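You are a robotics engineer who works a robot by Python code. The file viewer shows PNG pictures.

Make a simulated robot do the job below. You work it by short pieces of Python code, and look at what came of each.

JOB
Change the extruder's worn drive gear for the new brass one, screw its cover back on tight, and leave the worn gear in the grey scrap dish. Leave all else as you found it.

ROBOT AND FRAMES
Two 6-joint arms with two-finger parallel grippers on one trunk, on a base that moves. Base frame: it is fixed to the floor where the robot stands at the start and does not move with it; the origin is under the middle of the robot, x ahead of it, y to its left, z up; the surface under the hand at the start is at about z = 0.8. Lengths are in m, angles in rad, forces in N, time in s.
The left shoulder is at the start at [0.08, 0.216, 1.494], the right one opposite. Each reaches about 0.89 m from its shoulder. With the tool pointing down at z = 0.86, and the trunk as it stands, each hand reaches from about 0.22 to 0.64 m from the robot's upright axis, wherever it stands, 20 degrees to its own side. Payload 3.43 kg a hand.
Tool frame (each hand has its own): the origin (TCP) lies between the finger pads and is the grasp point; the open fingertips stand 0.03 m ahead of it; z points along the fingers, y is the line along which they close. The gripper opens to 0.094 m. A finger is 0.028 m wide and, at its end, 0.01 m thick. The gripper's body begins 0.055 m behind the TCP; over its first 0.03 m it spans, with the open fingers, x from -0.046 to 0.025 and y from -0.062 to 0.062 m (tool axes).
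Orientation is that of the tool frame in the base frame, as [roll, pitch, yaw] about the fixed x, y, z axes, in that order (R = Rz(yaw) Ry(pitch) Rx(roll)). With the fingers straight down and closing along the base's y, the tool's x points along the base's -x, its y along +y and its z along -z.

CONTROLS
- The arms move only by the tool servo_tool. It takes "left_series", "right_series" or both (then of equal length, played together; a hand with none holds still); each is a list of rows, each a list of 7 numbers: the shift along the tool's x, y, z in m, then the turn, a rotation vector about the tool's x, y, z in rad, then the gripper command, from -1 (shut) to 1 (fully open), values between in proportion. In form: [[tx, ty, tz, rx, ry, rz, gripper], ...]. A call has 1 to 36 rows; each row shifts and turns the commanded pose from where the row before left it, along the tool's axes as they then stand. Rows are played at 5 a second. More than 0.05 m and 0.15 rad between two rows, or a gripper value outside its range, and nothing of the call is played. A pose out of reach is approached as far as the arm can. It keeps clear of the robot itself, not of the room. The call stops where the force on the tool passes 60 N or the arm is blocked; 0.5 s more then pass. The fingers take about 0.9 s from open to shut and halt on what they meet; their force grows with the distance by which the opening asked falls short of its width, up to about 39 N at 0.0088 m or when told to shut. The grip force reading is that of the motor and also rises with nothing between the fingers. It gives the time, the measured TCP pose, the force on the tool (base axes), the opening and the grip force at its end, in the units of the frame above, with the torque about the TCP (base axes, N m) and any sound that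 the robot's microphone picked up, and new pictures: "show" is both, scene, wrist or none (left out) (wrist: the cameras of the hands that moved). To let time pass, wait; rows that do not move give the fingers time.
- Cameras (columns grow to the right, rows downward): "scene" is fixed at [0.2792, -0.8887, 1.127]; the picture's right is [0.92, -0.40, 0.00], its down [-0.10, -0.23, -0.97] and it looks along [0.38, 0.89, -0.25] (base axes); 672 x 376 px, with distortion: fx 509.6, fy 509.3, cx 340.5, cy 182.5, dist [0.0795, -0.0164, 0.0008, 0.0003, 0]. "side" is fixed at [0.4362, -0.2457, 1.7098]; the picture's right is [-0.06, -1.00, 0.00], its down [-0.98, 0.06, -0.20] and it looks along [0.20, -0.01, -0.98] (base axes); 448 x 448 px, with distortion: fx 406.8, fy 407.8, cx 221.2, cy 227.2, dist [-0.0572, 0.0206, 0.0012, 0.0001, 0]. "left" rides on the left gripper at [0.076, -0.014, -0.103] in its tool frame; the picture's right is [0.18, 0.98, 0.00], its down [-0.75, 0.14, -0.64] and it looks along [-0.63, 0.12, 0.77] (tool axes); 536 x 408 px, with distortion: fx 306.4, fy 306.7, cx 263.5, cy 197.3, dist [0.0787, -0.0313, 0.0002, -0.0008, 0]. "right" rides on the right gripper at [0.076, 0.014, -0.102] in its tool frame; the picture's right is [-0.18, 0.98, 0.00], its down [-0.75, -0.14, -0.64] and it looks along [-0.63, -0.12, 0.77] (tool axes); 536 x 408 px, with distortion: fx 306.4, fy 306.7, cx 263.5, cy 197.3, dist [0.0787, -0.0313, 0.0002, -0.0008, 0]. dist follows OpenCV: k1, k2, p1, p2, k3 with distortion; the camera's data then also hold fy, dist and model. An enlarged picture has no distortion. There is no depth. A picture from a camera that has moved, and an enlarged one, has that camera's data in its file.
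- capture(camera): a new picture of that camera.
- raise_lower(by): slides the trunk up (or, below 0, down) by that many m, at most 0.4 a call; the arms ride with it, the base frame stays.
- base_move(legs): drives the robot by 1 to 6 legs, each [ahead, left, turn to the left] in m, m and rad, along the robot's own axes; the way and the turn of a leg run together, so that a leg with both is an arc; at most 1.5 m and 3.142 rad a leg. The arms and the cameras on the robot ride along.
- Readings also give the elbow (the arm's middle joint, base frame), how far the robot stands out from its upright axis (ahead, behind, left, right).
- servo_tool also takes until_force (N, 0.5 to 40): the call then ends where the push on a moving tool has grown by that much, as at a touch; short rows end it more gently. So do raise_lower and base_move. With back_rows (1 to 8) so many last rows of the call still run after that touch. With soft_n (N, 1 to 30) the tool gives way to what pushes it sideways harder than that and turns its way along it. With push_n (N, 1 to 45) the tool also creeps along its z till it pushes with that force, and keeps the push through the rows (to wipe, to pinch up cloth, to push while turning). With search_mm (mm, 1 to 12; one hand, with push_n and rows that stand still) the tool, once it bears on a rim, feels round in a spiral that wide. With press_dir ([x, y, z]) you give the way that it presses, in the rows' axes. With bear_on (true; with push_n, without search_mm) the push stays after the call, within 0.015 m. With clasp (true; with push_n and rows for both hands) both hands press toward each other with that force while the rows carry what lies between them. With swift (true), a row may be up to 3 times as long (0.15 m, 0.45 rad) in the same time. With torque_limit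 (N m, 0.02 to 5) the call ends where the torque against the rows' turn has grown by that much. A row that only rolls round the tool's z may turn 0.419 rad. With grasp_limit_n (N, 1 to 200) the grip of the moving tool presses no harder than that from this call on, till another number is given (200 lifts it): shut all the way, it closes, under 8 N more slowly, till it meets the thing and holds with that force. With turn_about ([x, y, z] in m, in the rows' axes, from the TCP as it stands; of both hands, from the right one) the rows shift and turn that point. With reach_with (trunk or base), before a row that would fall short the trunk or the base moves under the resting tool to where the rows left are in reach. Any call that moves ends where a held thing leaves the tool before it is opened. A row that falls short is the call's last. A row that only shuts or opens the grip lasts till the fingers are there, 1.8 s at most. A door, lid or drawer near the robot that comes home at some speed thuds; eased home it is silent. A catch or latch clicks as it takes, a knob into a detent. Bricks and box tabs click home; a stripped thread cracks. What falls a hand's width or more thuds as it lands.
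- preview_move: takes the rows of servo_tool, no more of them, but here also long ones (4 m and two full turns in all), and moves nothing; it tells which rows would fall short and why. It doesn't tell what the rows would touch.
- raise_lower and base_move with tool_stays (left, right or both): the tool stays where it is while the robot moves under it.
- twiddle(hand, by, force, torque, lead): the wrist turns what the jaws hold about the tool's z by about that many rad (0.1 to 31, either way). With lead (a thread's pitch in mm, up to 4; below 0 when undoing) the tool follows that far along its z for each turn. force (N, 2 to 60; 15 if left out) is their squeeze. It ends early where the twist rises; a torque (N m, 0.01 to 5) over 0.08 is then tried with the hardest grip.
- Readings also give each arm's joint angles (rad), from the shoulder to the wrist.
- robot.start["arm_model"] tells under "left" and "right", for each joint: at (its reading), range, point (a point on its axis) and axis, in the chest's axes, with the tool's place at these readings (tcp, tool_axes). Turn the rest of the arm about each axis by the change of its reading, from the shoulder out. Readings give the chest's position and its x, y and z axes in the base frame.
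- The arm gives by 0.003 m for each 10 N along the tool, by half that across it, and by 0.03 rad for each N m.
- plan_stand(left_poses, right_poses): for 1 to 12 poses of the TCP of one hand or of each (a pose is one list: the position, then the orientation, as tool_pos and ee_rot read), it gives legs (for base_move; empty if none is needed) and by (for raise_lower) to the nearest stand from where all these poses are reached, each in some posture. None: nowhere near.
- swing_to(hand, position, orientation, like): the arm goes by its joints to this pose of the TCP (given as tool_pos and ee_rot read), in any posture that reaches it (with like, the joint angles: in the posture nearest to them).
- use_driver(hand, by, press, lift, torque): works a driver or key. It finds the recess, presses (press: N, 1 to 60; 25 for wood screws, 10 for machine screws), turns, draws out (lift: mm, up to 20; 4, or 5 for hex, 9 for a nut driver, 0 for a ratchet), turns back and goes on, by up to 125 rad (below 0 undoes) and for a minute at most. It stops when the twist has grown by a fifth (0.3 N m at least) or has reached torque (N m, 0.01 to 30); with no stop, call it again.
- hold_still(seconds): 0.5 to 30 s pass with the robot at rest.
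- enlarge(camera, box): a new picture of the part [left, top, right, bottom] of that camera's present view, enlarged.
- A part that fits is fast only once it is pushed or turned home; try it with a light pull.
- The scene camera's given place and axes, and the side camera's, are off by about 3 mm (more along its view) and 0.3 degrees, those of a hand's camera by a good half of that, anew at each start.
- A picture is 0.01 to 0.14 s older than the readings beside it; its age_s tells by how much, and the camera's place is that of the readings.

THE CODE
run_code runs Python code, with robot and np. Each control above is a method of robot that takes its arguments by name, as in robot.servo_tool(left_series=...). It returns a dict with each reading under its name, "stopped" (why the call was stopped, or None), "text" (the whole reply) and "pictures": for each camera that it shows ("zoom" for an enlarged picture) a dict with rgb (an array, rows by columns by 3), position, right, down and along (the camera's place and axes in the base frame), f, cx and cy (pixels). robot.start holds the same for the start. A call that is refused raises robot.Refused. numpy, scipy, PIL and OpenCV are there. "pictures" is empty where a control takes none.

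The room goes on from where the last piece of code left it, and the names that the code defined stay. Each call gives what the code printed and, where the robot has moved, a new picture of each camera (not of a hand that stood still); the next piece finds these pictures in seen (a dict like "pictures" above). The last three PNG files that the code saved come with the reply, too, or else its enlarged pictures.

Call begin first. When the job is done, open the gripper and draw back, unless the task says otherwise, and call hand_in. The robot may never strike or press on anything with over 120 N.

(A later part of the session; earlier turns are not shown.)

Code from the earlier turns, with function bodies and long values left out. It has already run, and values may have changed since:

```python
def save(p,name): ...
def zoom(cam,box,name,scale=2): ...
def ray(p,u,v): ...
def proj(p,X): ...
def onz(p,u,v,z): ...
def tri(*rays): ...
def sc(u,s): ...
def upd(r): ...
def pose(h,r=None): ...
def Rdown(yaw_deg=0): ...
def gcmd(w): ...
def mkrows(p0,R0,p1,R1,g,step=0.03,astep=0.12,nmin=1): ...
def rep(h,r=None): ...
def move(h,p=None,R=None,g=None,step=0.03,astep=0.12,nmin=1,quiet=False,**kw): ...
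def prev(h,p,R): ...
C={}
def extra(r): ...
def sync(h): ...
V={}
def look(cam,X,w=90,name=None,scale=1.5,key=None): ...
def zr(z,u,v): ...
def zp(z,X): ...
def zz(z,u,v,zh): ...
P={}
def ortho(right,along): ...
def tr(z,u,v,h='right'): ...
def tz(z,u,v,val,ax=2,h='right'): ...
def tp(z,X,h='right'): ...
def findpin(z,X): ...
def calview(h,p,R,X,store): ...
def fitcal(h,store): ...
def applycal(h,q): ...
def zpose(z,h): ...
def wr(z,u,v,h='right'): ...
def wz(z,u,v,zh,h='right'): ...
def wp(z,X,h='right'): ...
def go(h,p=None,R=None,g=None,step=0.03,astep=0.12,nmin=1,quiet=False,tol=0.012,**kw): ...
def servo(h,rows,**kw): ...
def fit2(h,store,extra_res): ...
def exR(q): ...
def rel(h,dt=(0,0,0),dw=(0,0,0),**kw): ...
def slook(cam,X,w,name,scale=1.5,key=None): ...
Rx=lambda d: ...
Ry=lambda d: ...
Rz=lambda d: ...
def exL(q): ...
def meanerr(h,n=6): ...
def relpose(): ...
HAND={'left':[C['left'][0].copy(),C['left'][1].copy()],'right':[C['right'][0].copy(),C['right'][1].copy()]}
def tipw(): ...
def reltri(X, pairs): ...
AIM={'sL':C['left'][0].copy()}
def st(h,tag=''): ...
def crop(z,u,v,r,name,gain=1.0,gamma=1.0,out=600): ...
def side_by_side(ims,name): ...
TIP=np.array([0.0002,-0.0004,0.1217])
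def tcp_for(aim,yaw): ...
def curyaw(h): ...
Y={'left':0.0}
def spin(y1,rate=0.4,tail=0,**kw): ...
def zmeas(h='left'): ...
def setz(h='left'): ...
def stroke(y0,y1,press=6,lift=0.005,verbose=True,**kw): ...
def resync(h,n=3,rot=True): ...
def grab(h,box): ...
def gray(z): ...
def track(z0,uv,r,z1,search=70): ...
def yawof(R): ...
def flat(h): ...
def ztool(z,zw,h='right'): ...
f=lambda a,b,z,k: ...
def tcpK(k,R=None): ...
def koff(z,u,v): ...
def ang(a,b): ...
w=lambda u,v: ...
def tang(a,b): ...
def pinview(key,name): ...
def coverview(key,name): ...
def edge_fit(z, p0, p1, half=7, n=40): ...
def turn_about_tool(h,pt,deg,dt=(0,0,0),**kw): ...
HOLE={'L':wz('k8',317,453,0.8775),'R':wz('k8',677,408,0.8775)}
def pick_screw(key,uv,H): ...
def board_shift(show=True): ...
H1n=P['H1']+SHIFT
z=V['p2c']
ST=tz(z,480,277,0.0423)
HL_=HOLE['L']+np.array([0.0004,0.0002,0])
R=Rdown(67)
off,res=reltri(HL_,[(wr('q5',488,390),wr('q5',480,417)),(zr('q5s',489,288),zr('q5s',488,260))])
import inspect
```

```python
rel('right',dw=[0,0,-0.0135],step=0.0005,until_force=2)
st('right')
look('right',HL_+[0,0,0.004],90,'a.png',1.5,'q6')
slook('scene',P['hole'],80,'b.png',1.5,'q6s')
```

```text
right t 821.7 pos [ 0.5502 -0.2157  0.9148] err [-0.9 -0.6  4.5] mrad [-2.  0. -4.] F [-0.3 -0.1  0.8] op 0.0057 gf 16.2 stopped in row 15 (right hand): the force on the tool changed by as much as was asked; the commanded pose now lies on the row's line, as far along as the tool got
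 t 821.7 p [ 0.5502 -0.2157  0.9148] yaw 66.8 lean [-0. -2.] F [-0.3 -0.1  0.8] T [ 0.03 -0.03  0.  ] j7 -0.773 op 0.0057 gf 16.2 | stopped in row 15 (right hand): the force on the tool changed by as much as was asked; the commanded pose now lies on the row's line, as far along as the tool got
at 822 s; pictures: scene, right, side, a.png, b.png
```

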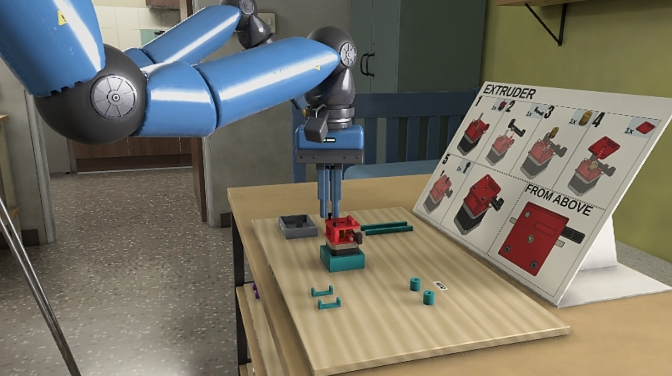

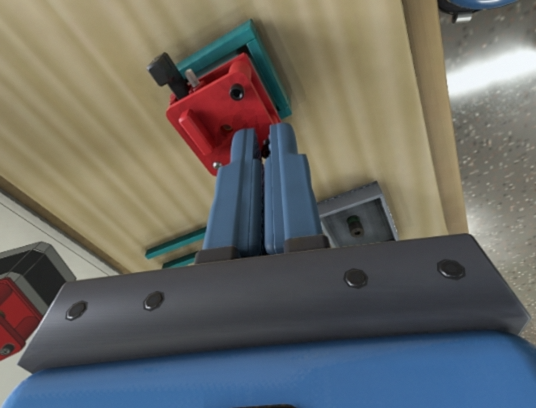

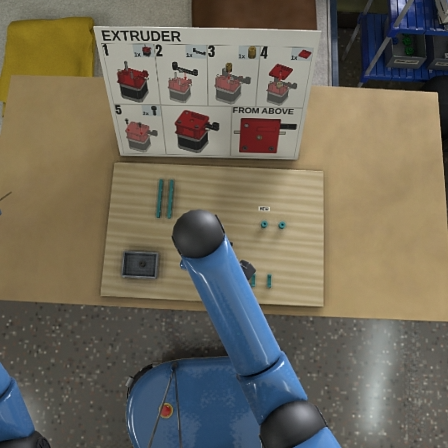

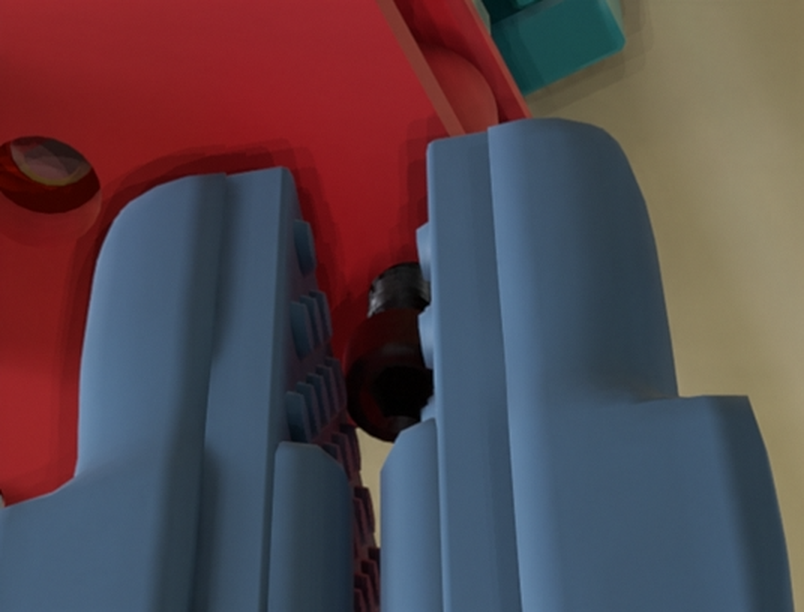

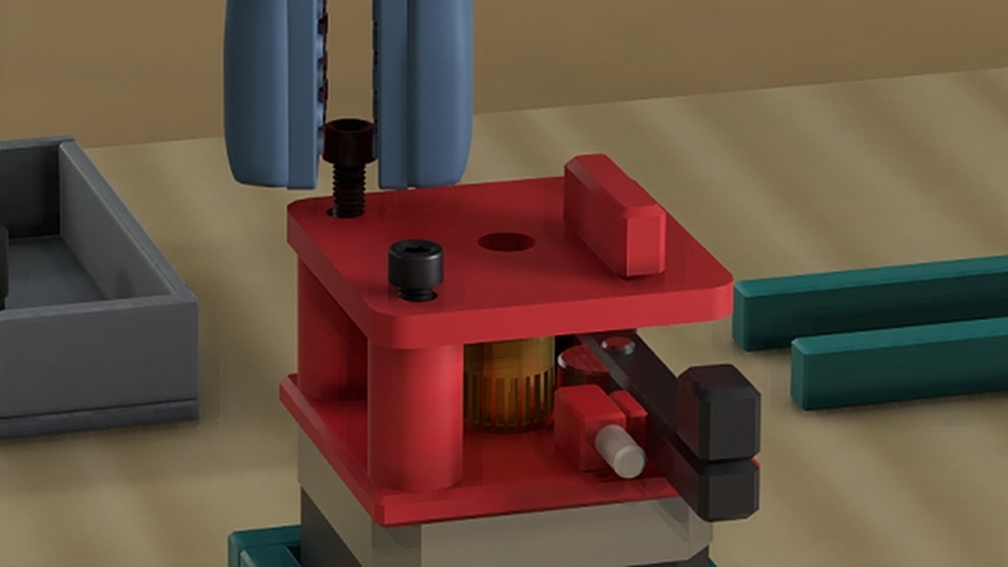

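```python
r=upd(robot.hold_still(seconds=1.0)); print(r['right_wrist_force'],r['right_torque'],pose('right')[0],C['right'][0])
slook('scene',HL_+[0,0,0.002],40,'a.png',1.5,'q7s')
look('right',HL_+[0,0,0.002],50,'b.png',1.5,'q7')
print([k for k in V.keys()])
```

```text
[-0.9, 0.0, -0.5] [0.04, 0.03, 0.04] [ 0.5502 -0.2157  0.9148] [ 0.5511 -0.2151  0.9148]
['e0', 'e90', 'e-90', 'd0', 'd90', 'f40', 'f0', 'dg', 'dg2', 'dg3', 'dg4', 'dg5', 'lf94', 'lf0', 'h1', 'h2', 'h2s', 'h2r', 'h3', 'h3s', 'h4', 't1', 't1s', 't2', 't2s', 't3', 't3s', 't4s', 't4', 't5', 't5s', 't6s', 't6', 't7s', 't7', 't8s', 't9s', 't9', 't10s', 't11s', 't12s', 't12t', 'g0', 'g90', 's1', 's1s', 's2', 's2s', 's3s', 's3', 's4', 's4s', 's5', 's5s', 's6s', 's7s', 's8s', 's9s', 's10', 's11s', 's11', 's12', 's12s', 's13', 's13s', 's14s', 's15s', 'c1', 'c2', 'c2s', 'c3', 'c4', 'c4s', 'c5', 'o-96', 'o-6', 'o_s', 'o84', 'w1', 'w1s', 'w1t', 'w2', 'w2s', 'w3', 'w3s', 'w4s', 'w5s', 'w5', 'w6s', 'dish', 'dishr', 'sh1', 'n1', 'n1s', 'n2', 'n2s', 'n3', 'n3s', 'n4', 'n5', 'n5s', 'i1', 'i1s', 'i2', 'i2s', 'i3', 'i3s', 'i4s', 'i4', 'i5s', 'i5', 'i6', 'i6s', 'i7s', 'k1', 'k2', 'k3', 'k3s', 'k4', 'k4s', 'k5', 'k6', 'k6s', 'k7s', 'k8', 'k8s', 'p1', 'p1s', 'p1b', 'p1c', 'p1s2', 'q1', 'q1s', 'q2', 'q2s', 'q3', 'q3s', 'm1s', 'm1t', 'm2', 'm2s', 'm3', 'm4s', 'm4', 'm5s', 'm5', 'm6t', 'm6s', 'bd1', 'm7s', 'm7t', 'p2', 'p2b', 'p2c', 'p2s2', 'q4s', 'q5', 'q5s', 'q6', 'q6s', 'q7s', 'q7']
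at 823 s; pictures: scene, side, a.png, b.png
```

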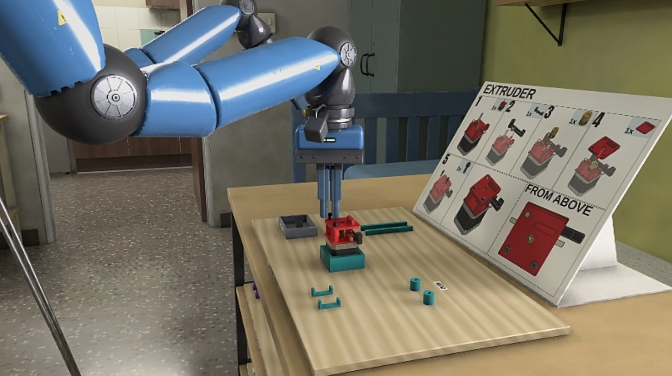

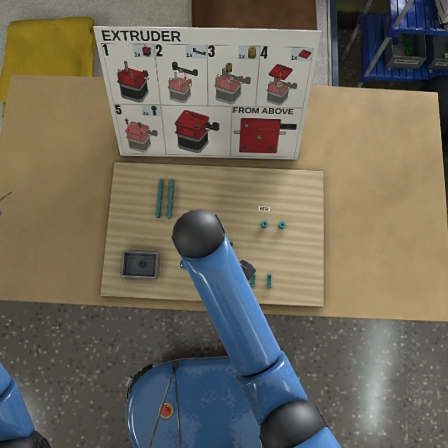

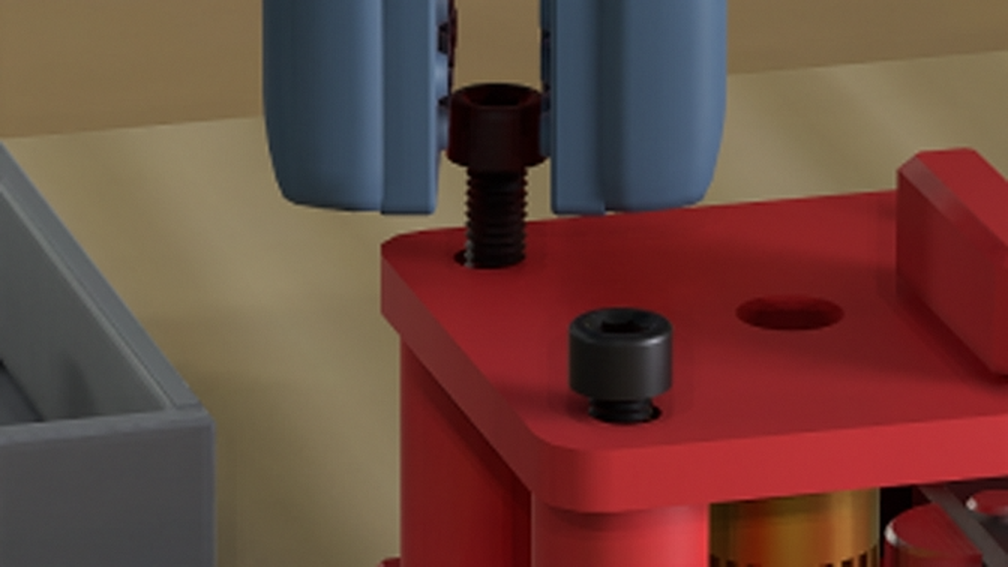

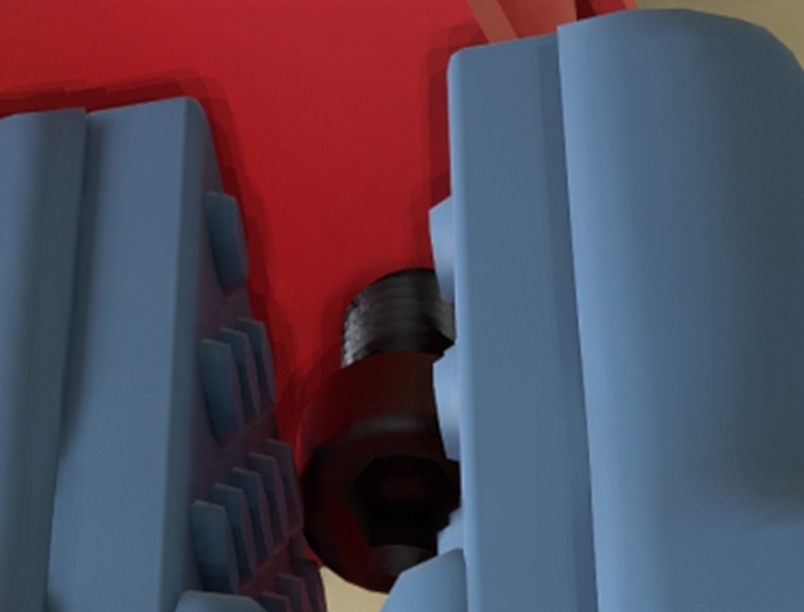

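```python
rel('right',dw=[-0.0004,0.0001,0],nmin=2)
rel('right',dw=[0,0,-0.005],step=0.0004,until_force=2.5)
r=upd(robot.hold_still(seconds=0.6)); print(r['right_wrist_force'],r['right_torque'],pose('right')[0],C['right'][0])
slook('scene',HL_+[0,0,0.002],40,'a.png',1.5,'q8s')
look('right',HL_+[0,0,0.002],50,'b.png',1.5,'q8')
```

```text
right t 823.2 pos [ 0.552  -0.2164  0.916 ] err [ 1.3 -1.4  1.2] mrad [-3. -2. -4.] F [ 0.3  0.2 -0.4] op 0.0057 gf 16.2 
right t 826.1 pos [ 0.5499 -0.2147  0.9115] err [-0.8  0.3  1.7] mrad [-3. -2. -4.] F [ 1.4  0.1 -0.3] op 0.0057 gf 16.0 stopped in row 12 (right hand): the force on the tool changed by as much as was asked; the commanded pose now lies on the row's line, as far along as the tool got
[0.8, 0.1, -1.7] [0.05, -0.02, 0.03] [ 0.5508 -0.2167  0.91  ] [ 0.5507 -0.215   0.9115]
at 827 s; pictures: scene, right, side, a.png, b.png
```

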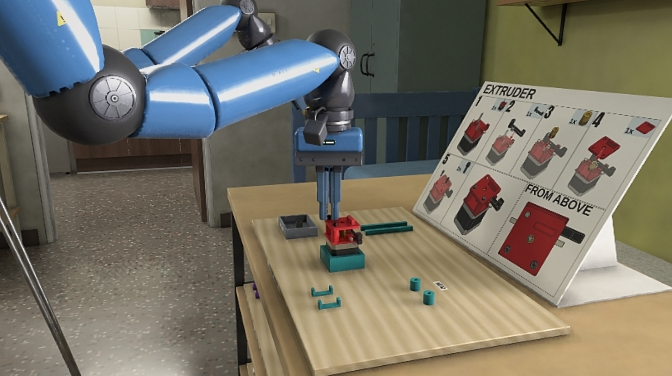

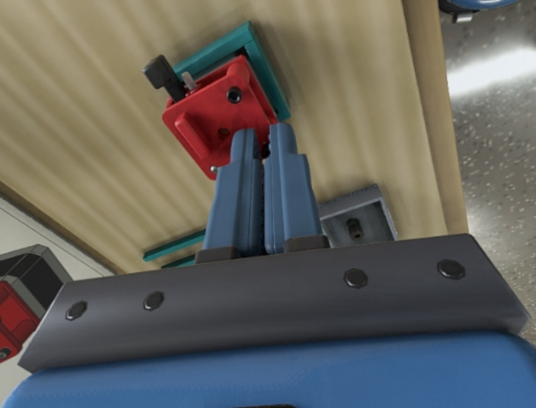

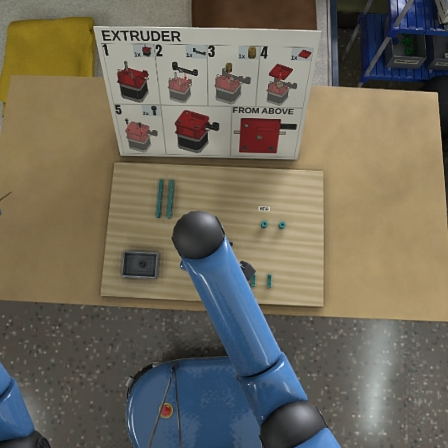

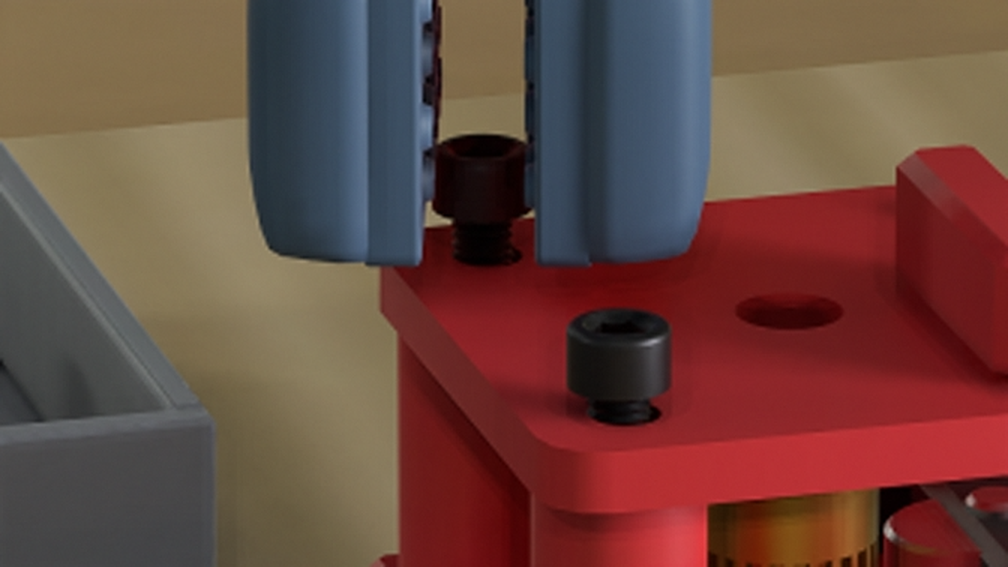

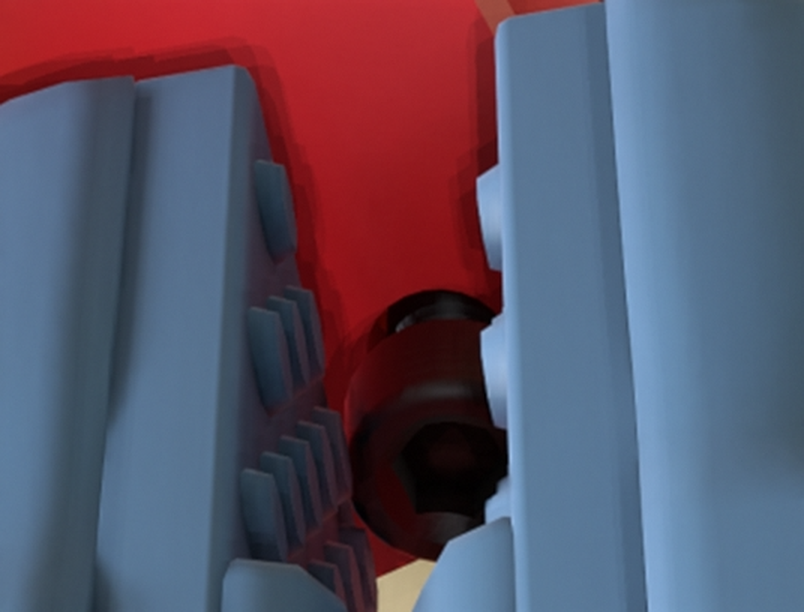

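```python
rel('right',g=gcmd(0.013),nmin=5)
slook('scene',HL_+[0,0,0.002],40,'a.png',1.5,'q9s')
rel('right',dw=[0,0,0.02],step=0.002,until_force=3)
rel('right',dw=[0,0,0.03],step=0.01)
slook('scene',P['hole'],80,'b.png',1.5,'q10s')
look('right',P['hole'],120,'c.png',1.5,'q10')
```

```text
right t 828.3 pos [ 0.5509 -0.2167  0.9099] err [ 0.2 -1.7 -1.6] mrad [-2.  0. -4.] F [ 0.4 -0.4  0.1] op 0.013 gf 0.0 
right t 830.9 pos [ 0.5497 -0.2171  0.9316] err [-1.  -2.1  0.1] mrad [-2.  0. -4.] F [-0.1  1.2  0.7] op 0.013 gf 0.1 
right t 832.0 pos [ 0.5504 -0.2173  0.9608] err [-0.3 -2.3 -0.7] mrad [-1. -2. -4.] F [0.1 0.5 0.3] op 0.013 gf 0.0
at 832 s; pictures: scene, right, side, a.png, b.png, c.png
```

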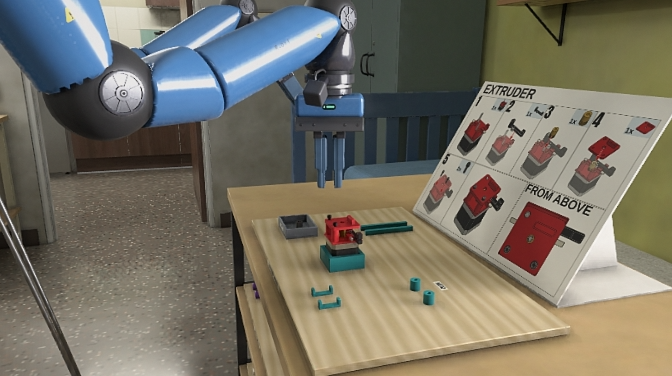

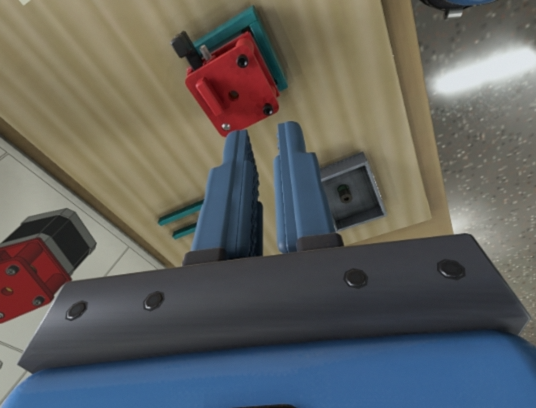

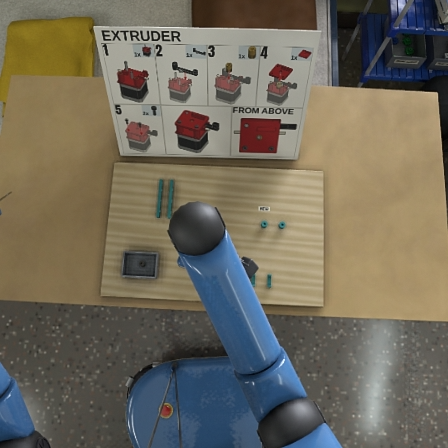

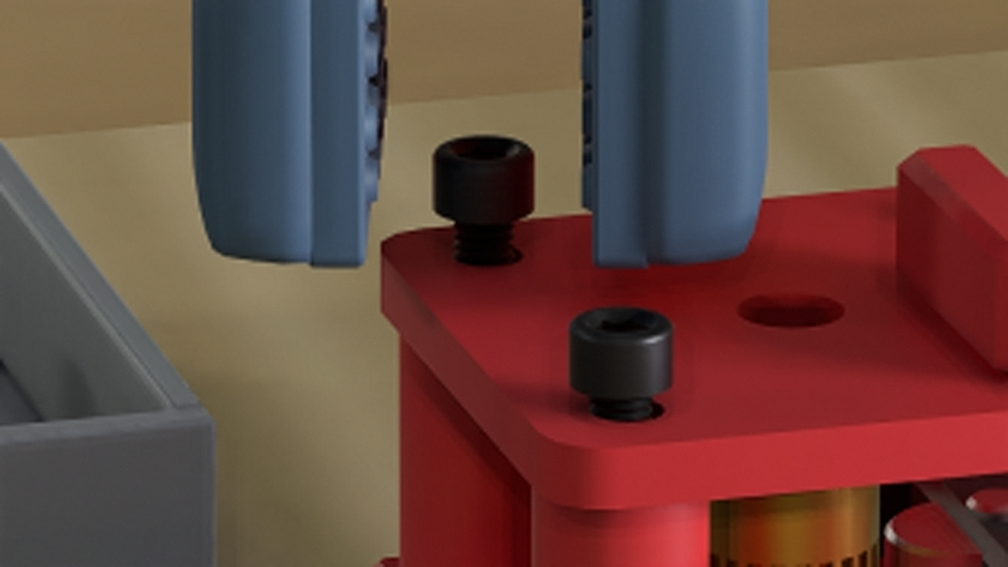

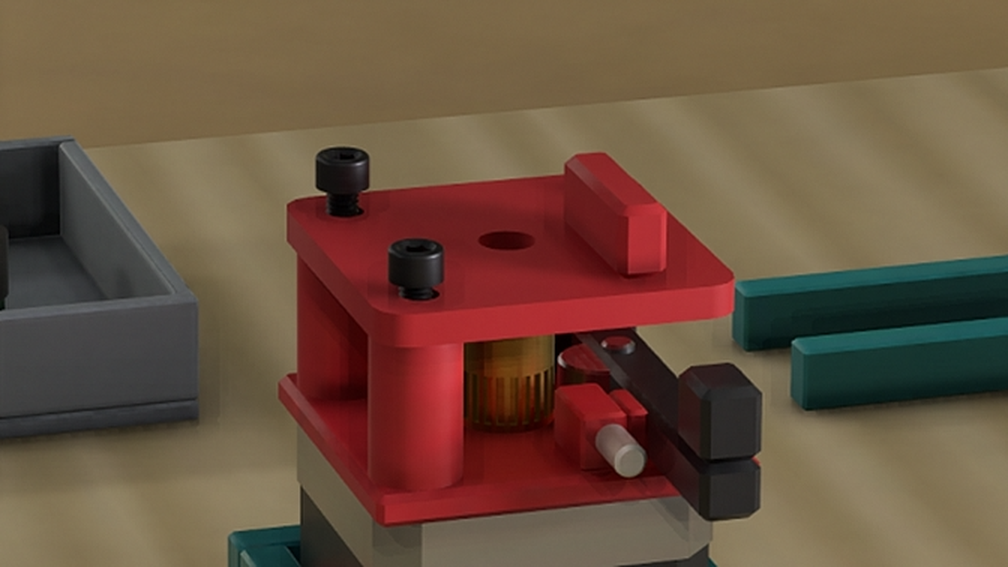

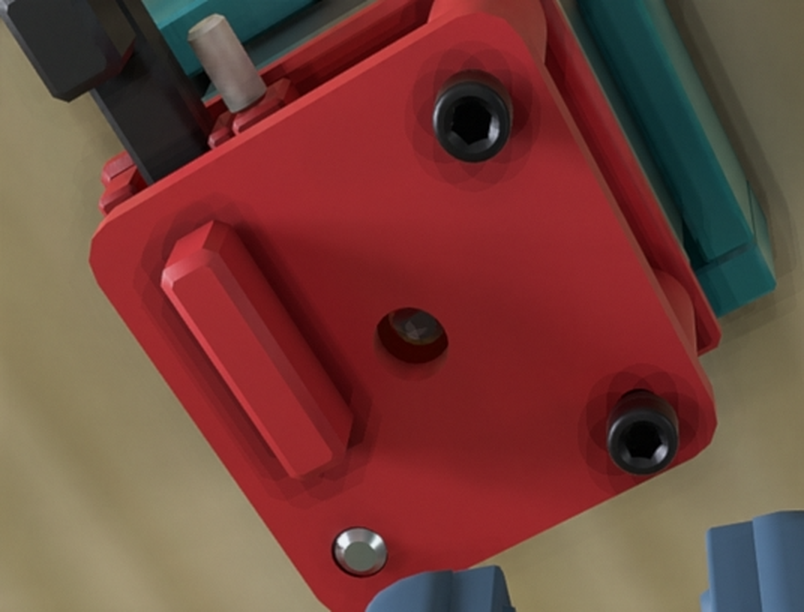

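```python
print('sR',wz('q10',472,122,0.8832),'sL',wz('q10',643,441,0.8843))
print('scene sR',zz('q10s',417,248,0.8832),'sL',zz('q10s',343,156,0.8843))
print(AIM,P['sL'],P['sR'],Y,HAND)
st('left')
go('right',[0.53,-0.40,0.98],Rdown(62))
go('right',[0.53,-0.56,0.98],Rdown(56))
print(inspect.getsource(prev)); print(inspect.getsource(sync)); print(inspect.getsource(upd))
```

```text
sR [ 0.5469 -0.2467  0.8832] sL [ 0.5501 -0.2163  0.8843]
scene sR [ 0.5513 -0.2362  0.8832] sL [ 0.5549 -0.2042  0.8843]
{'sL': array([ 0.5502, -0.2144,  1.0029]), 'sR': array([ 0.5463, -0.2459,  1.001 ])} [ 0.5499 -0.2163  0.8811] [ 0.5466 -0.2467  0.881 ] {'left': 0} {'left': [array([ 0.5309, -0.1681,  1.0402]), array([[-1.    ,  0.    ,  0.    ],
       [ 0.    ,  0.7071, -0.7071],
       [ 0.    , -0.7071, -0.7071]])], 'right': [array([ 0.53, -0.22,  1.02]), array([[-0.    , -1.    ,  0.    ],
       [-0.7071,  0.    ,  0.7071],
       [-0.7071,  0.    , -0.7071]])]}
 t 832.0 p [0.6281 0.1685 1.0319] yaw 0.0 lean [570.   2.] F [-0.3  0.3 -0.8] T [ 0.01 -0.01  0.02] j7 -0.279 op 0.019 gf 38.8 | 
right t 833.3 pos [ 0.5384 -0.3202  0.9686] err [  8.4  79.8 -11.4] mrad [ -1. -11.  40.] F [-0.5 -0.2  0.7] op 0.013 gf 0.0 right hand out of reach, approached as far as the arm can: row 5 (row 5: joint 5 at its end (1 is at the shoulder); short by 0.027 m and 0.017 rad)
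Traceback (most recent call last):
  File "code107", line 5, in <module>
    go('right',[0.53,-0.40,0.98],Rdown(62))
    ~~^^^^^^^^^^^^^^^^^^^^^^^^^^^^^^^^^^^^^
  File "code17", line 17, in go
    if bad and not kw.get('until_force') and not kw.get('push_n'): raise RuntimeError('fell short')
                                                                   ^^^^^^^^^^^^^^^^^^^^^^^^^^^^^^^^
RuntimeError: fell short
at 833 s; pictures: scene, right, side
```

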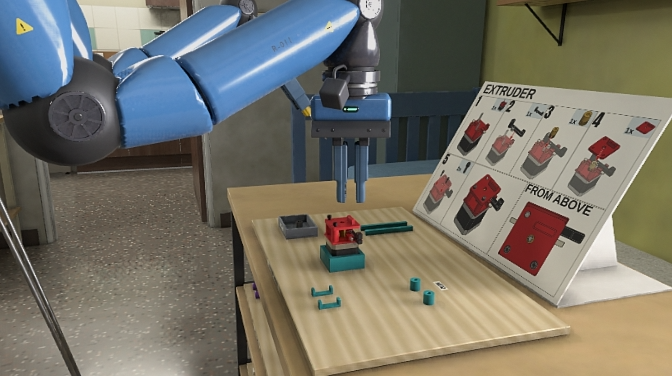

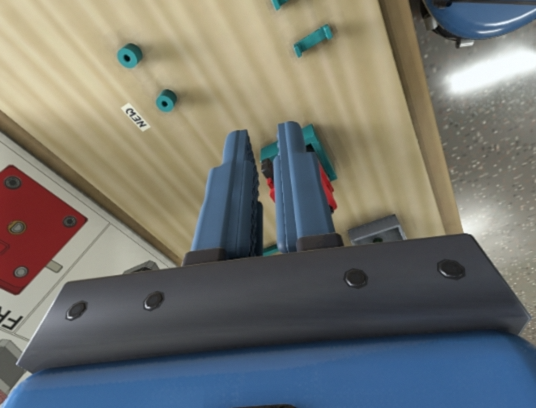

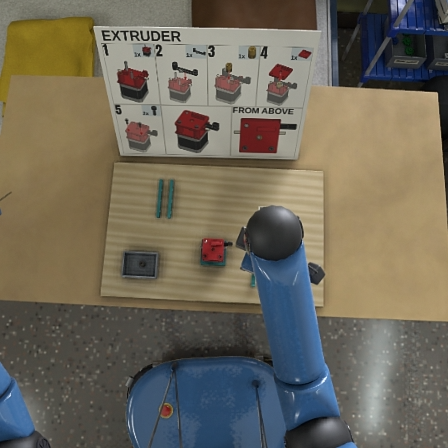

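```python
r=upd(robot.raise_lower(by=0.08)); print(r['text'][:600])
for h in C: C[h][0][2]+=0.08
flat('right')
st('right'); st('left'); print(C)
prev('right',[0.53,-0.56,1.0],Rdown(56))
```

```text
t: 834.8
left_tool_pos: [0.6292, 0.1677, 1.1102]
left_ee_rot: [3.14, 0.606, -3.141]
left_wrist_force: [-0.8, -0.1, -0.6]
left_torque: [-0.02, 0.04, 0.01]
left_opening: 0.019
left_gripper_force: 38.8
left_joint angles: [0.328, 0.239, 0.0, 1.862, 0.182, -1.52, -0.281]
left_elbow: [0.2362, 0.0752, 1.1527]
right_tool_pos: [0.539, -0.3206, 1.0487]
right_ee_rot: [-3.131, 0.002, -2.019]
right_wrist_force: [0.2, 0.1, 0.6]
right_torque: [0.03, 0.0, 0.01]
right_opening: 0.013
right_gripper_force: 0.0
right_joint angles: [-0.182, 0.239, 0.0, 1.778, -0.005, -2.007, -0.946]
right_elbow: [0.2399, -0.3748, 1
 t 834.8 p [ 0.539  -0.3206  1.0487] yaw 64.3 lean [10. -3.] F [0.2 0.1 0.6] T [0.03 0.   0.01] j7 -0.946 op 0.013 gf 0.0 | 
 t 834.8 p [0.6292 0.1677 1.1102] yaw 0.0 lean [570.   2.] F [-0.8 -0.1 -0.6] T [-0.02  0.04  0.01] j7 -0.281 op 0.019 gf 38.8 | 
{'left': [array([0.63, 0.17, 1.11]), array([[-0.8192,  0.    ,  0.5736],
       [ 0.    ,  1.    ,  0.    ],
       [-0.5736,  0.    , -0.8192]])], 'right': [array([ 0.539 , -0.3206,  1.0487]), array([[-0.4333, -0.9012,  0.    ],
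       [-0.9012,  0.4333,  0.    ],
       [ 0.    ,  0.    , -1.    ]])]}
every row is in reach
at 835 s; pictures: scene, right, left, side
```

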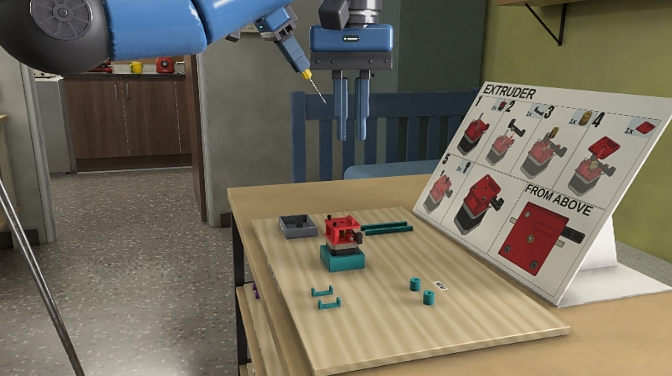

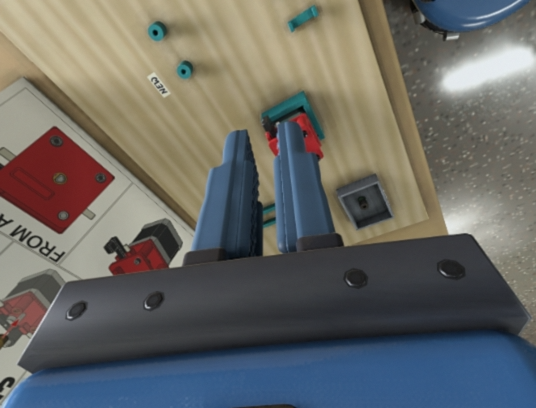

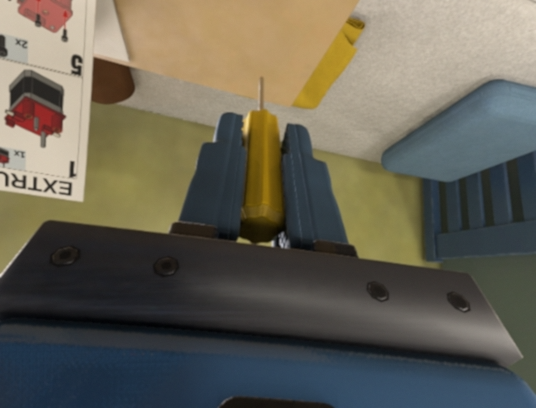

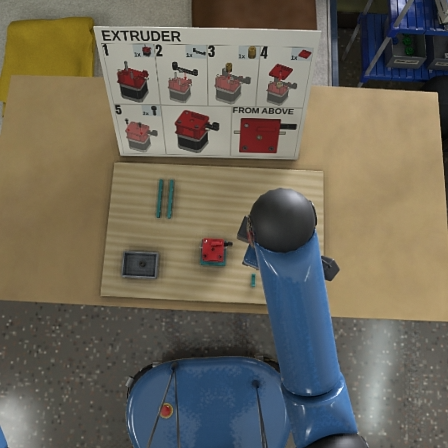

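```python
go('right',[0.53,-0.56,1.0],Rdown(56))
go('left',[0.58,0.15,1.04],Ry(-20)@Rdown(0))
go('left',[0.56,0.13,1.035],Rdown(0))
go('left',[0.55,-0.10,1.035],Rdown(0))
go('left',[0.5504,-0.2144,1.025],Rdown(0))
Y['left']=0
st('left')
```

```text
right t 837.1 pos [ 0.5284 -0.5613  0.9998] err [-1.6 -1.3 -0.2] mrad [ 3. -6.  3.] F [0.8 0.3 0.6] op 0.013 gf 0.1 
left t 838.2 pos [0.5796 0.1485 1.0426] err [-0.4 -1.5  2.6] mrad [1. 9. 1.] F [0.7 0.2 0.1] op 0.019 gf 38.3 
left t 839.2 pos [0.559  0.1241 1.0355] err [-1.  -5.9  0.5] mrad [ 7.  5. -1.] F [ 0.6 -0.2  0. ] op 0.019 gf 38.7 
left t 841.3 pos [ 0.5499 -0.1011  1.0384] err [-0.1 -1.1  3.4] mrad [2. 6. 3.] F [ 0.  -1.1 -0.8] op 0.019 gf 38.7 
left t 842.7 pos [ 0.5484 -0.2165  1.0257] err [-2.  -2.1  0.7] mrad [2. 6. 3.] F [-0.2  0.5 -1.6] op 0.019 gf 38.5 
 t 842.7 p [ 0.5484 -0.2165  1.0257] yaw 0.1 lean [-6.  2.] F [-0.2  0.5 -1.6] T [-0.02 -0.02  0.  ] j7 0.531 op 0.019 gf 38.5 |
at 843 s; pictures: scene, right, left, side
```

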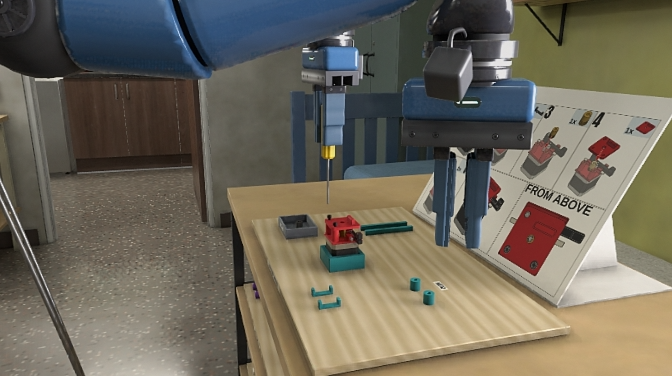

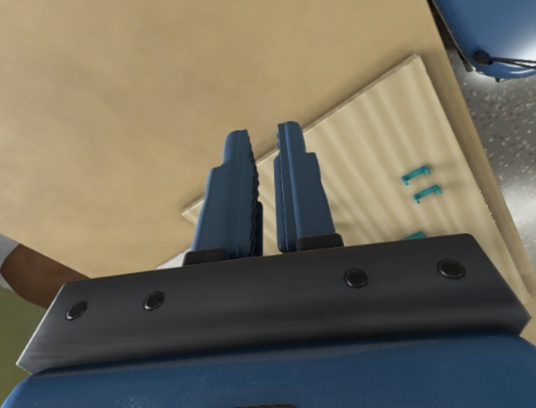

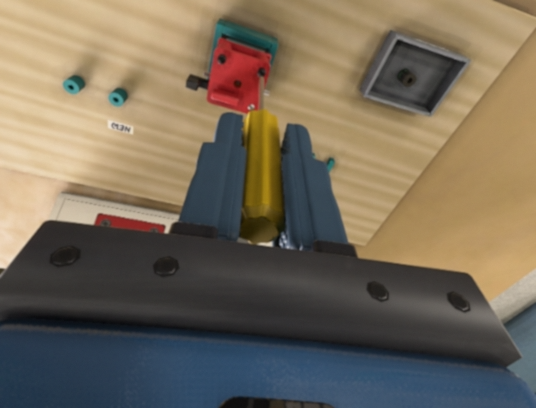

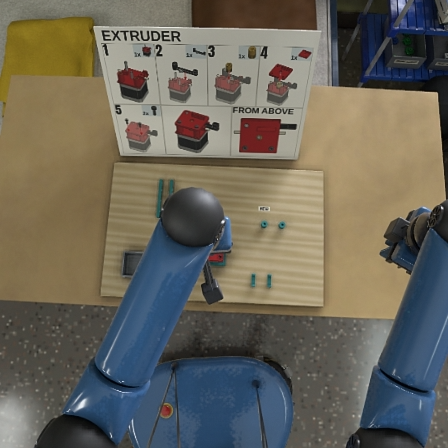

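```python
SL=np.array([0.5501,-0.2163,0.8843]); SR=np.array([0.5469,-0.2467,0.8832])
spin(120)
p=C['left'][0].copy(); p[2]=1.009
go('left',p,step=0.004)
st('left')
pm,Rm=pose('left'); print('tip',pm+Rm@TIP)
look('left',SL+[0,0,0.002],50,'a.png',1.5,'u1')
slook('scene',SL+[0,0,0.004],40,'b.png',1.5,'u1s')
```

```text
left t 845.7 pos [ 0.5481 -0.2169  1.009 ] err [-1.7 -2.1  0. ] mrad [-0.  6.  3.] F [-0.4 -0.4  0.5] op 0.019 gf 38.4 
 t 845.7 p [ 0.5481 -0.2169  1.009 ] yaw 120.2 lean [-6. -0.] F [-0.4 -0.4  0.5] T [0.01 0.   0.  ] j7 2.627 op 0.019 gf 38.4 | 
tip [ 0.5478 -0.2169  0.8873]
at 846 s; pictures: scene, left, side, a.png, b.png
```

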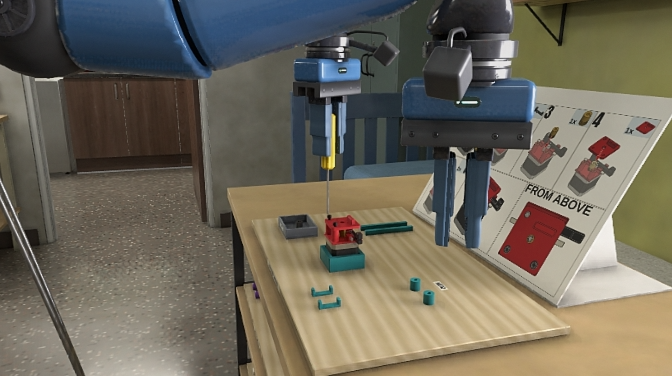

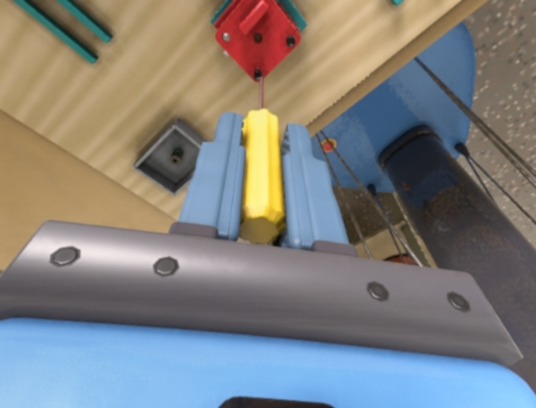

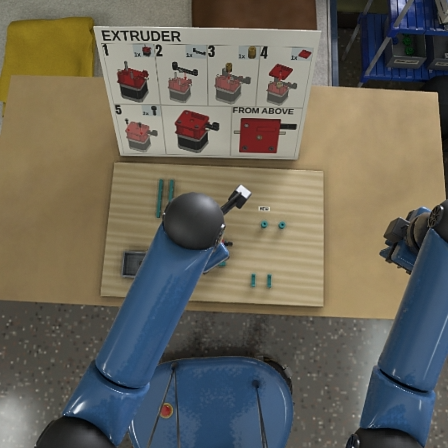

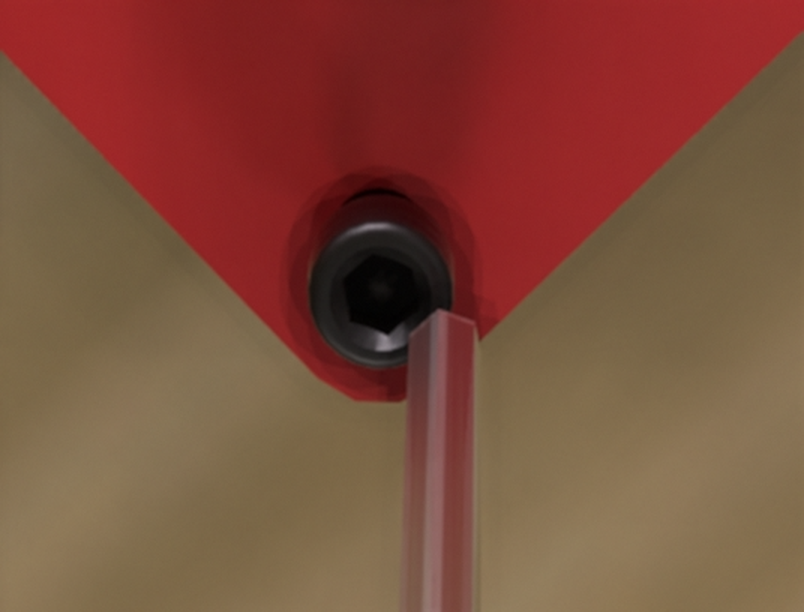

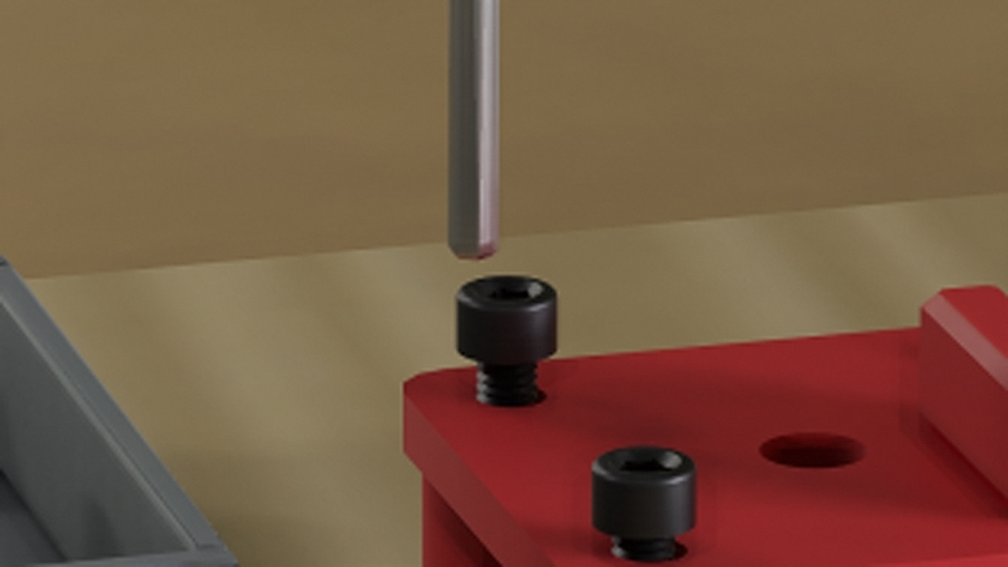

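```python
off,res=reltri(SL,[(wr('u1',381,294,'left'),wr('u1',443,335,'left')),(zr('u1s',507,290),zr('u1s',473,255))])
print(off*1000,res)
rel('left',dw=[-off[0],-off[1],0],nmin=3)
pm,Rm=pose('left'); print('tip',pm+Rm@TIP, C['left'][0])
look('left',SL+[0,0,0.002],50,'a.png',1.5,'u2')
slook('scene',SL+[0,0,0.004],40,'b.png',1.5,'u2s')
```

```text
[-2.6989 -1.1727  3.0116] [0.0001 0.0001]
left t 846.8 pos [ 0.5516 -0.215   1.0095] err [-0.9 -1.3  0.5] mrad [-0.  6.  3.] F [ 0.2 -0.9 -0.6] op 0.019 gf 38.9 
tip [ 0.5513 -0.215   0.8878] [ 0.5525 -0.2137  1.009 ]
at 847 s; pictures: scene, side, a.png, b.png
```

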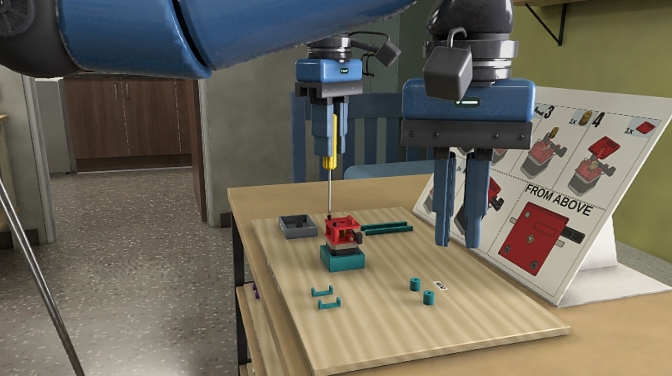

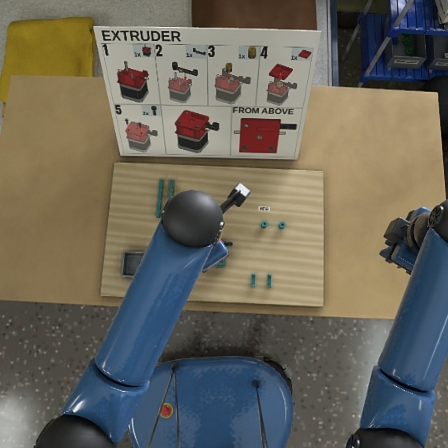

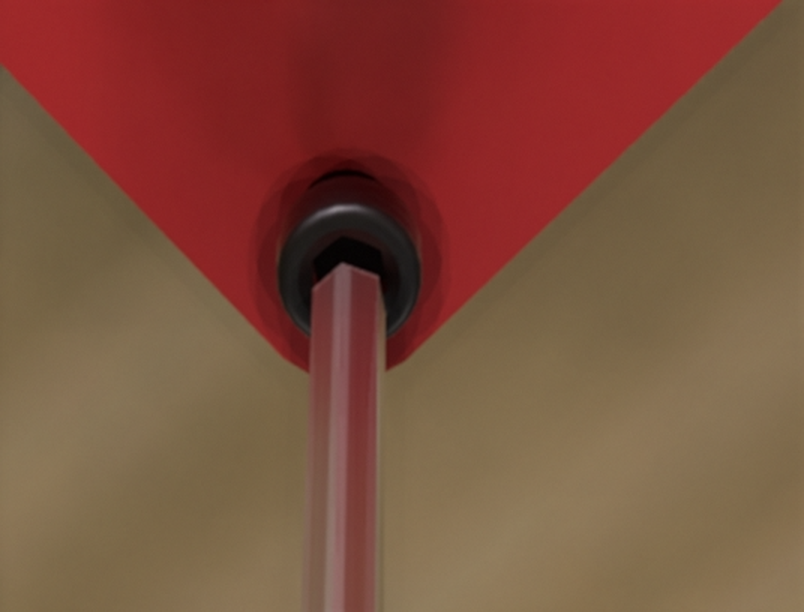

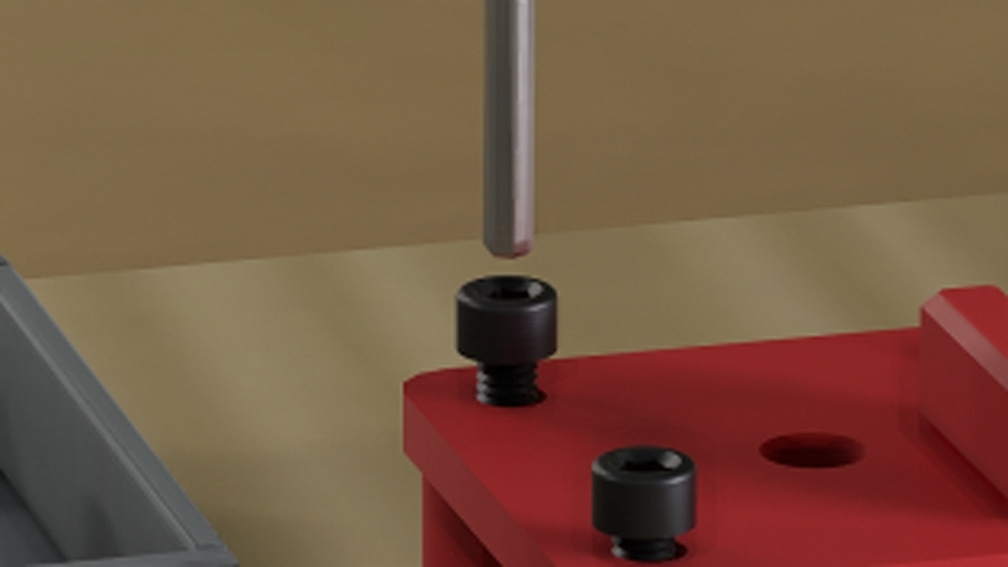

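```python
off,res=reltri(SL,[(wr('u2',350,276,'left'),wr('u2',346,288,'left')),(zr('u2s',507,290),zr('u2s',508,252))])
print(off*1000,res)
r=servo('left',[[0,0,0.0007,0,0,0,-1]]*14,until_force=3); print(zmeas(),r['left_wrist_force'],r['stopped']); setz()
look('left',SL,50,'a.png',1.5,'u3')
slook('scene',SL+[0,0,0.004],40,'b.png',1.5,'u3s')
```

```text
[ 0.2042 -0.0587  2.4868] [0.0001 0.0001]
1.0034 [-0.9, 0.1, 0.4] stopped in row 11 (left hand): the force on the tool changed by as much as was asked; the commanded pose now lies on the row's line, as far along as the tool got
at 849 s; pictures: scene, left, side, a.png, b.png
```

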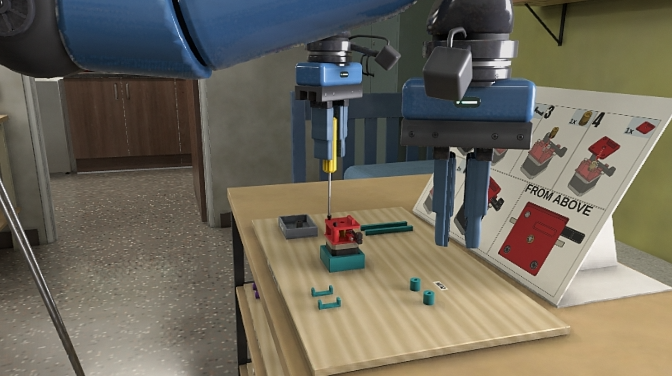

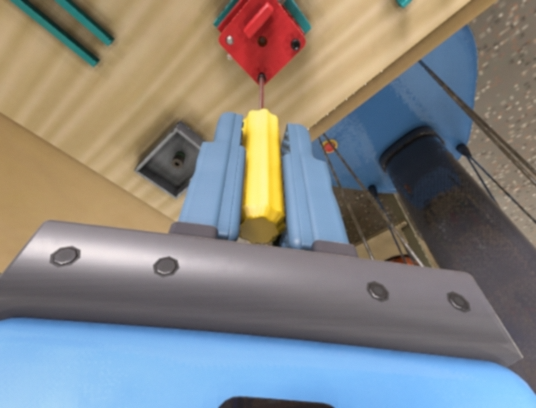

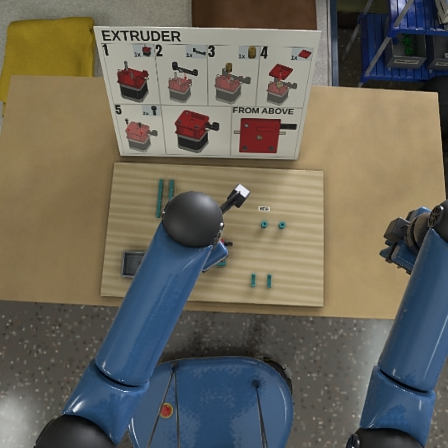

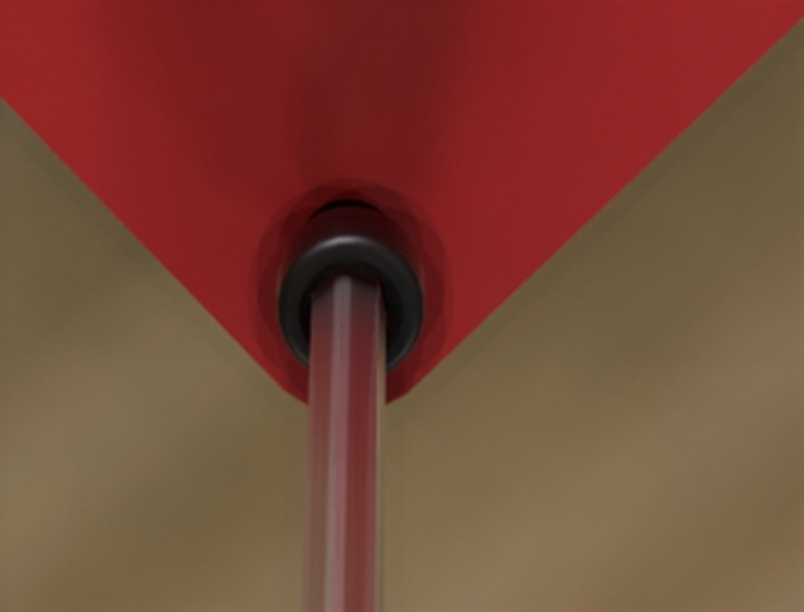

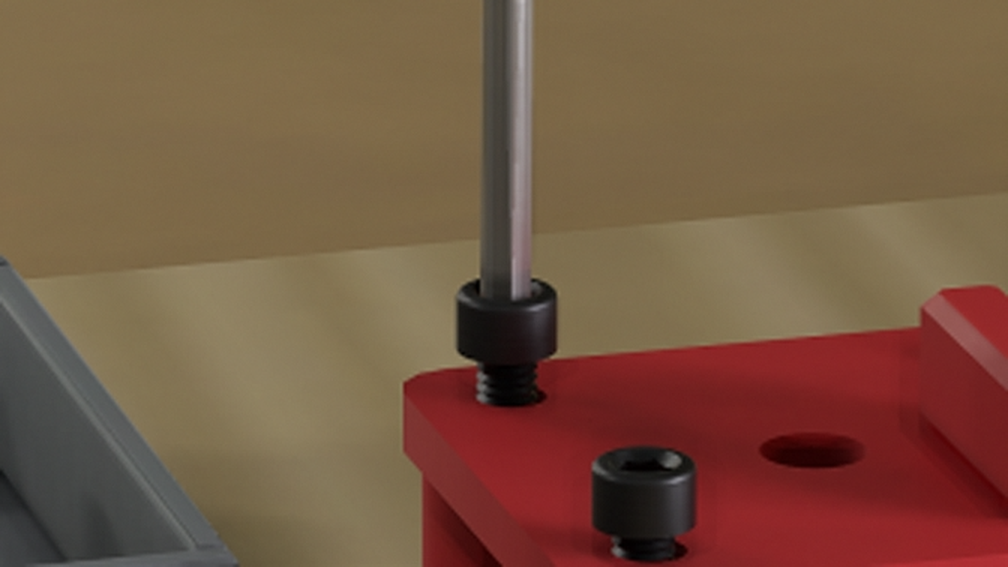

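```python
r=spin(-180,rate=0.25,tail=2,push_n=6,torque_limit=0.2); print(zmeas(),r['left_wrist_force'],r['left_torque'],Y,r['stopped'],extra(r)); setz()
slook('scene',SL+[0,0,0.004],40,'a.png',1.5,'u4s')
look('left',SL,50,'b.png',1.5,'u4')
st('left')
```

```text
1.0043 [-1.0, 0.4, 5.2] [0.08, 0.06, 0.0] {'left': -180} None 
 t 854.2 p [ 0.5513 -0.2159  1.0043] yaw 179.8 lean [-4.  5.] F [-0.68 -0.11  5.7 ] T [0.08 0.06 0.  ] j7 -2.616 op 0.019 gf 38.7 |
at 854 s; pictures: scene, left, side, a.png, b.png
```

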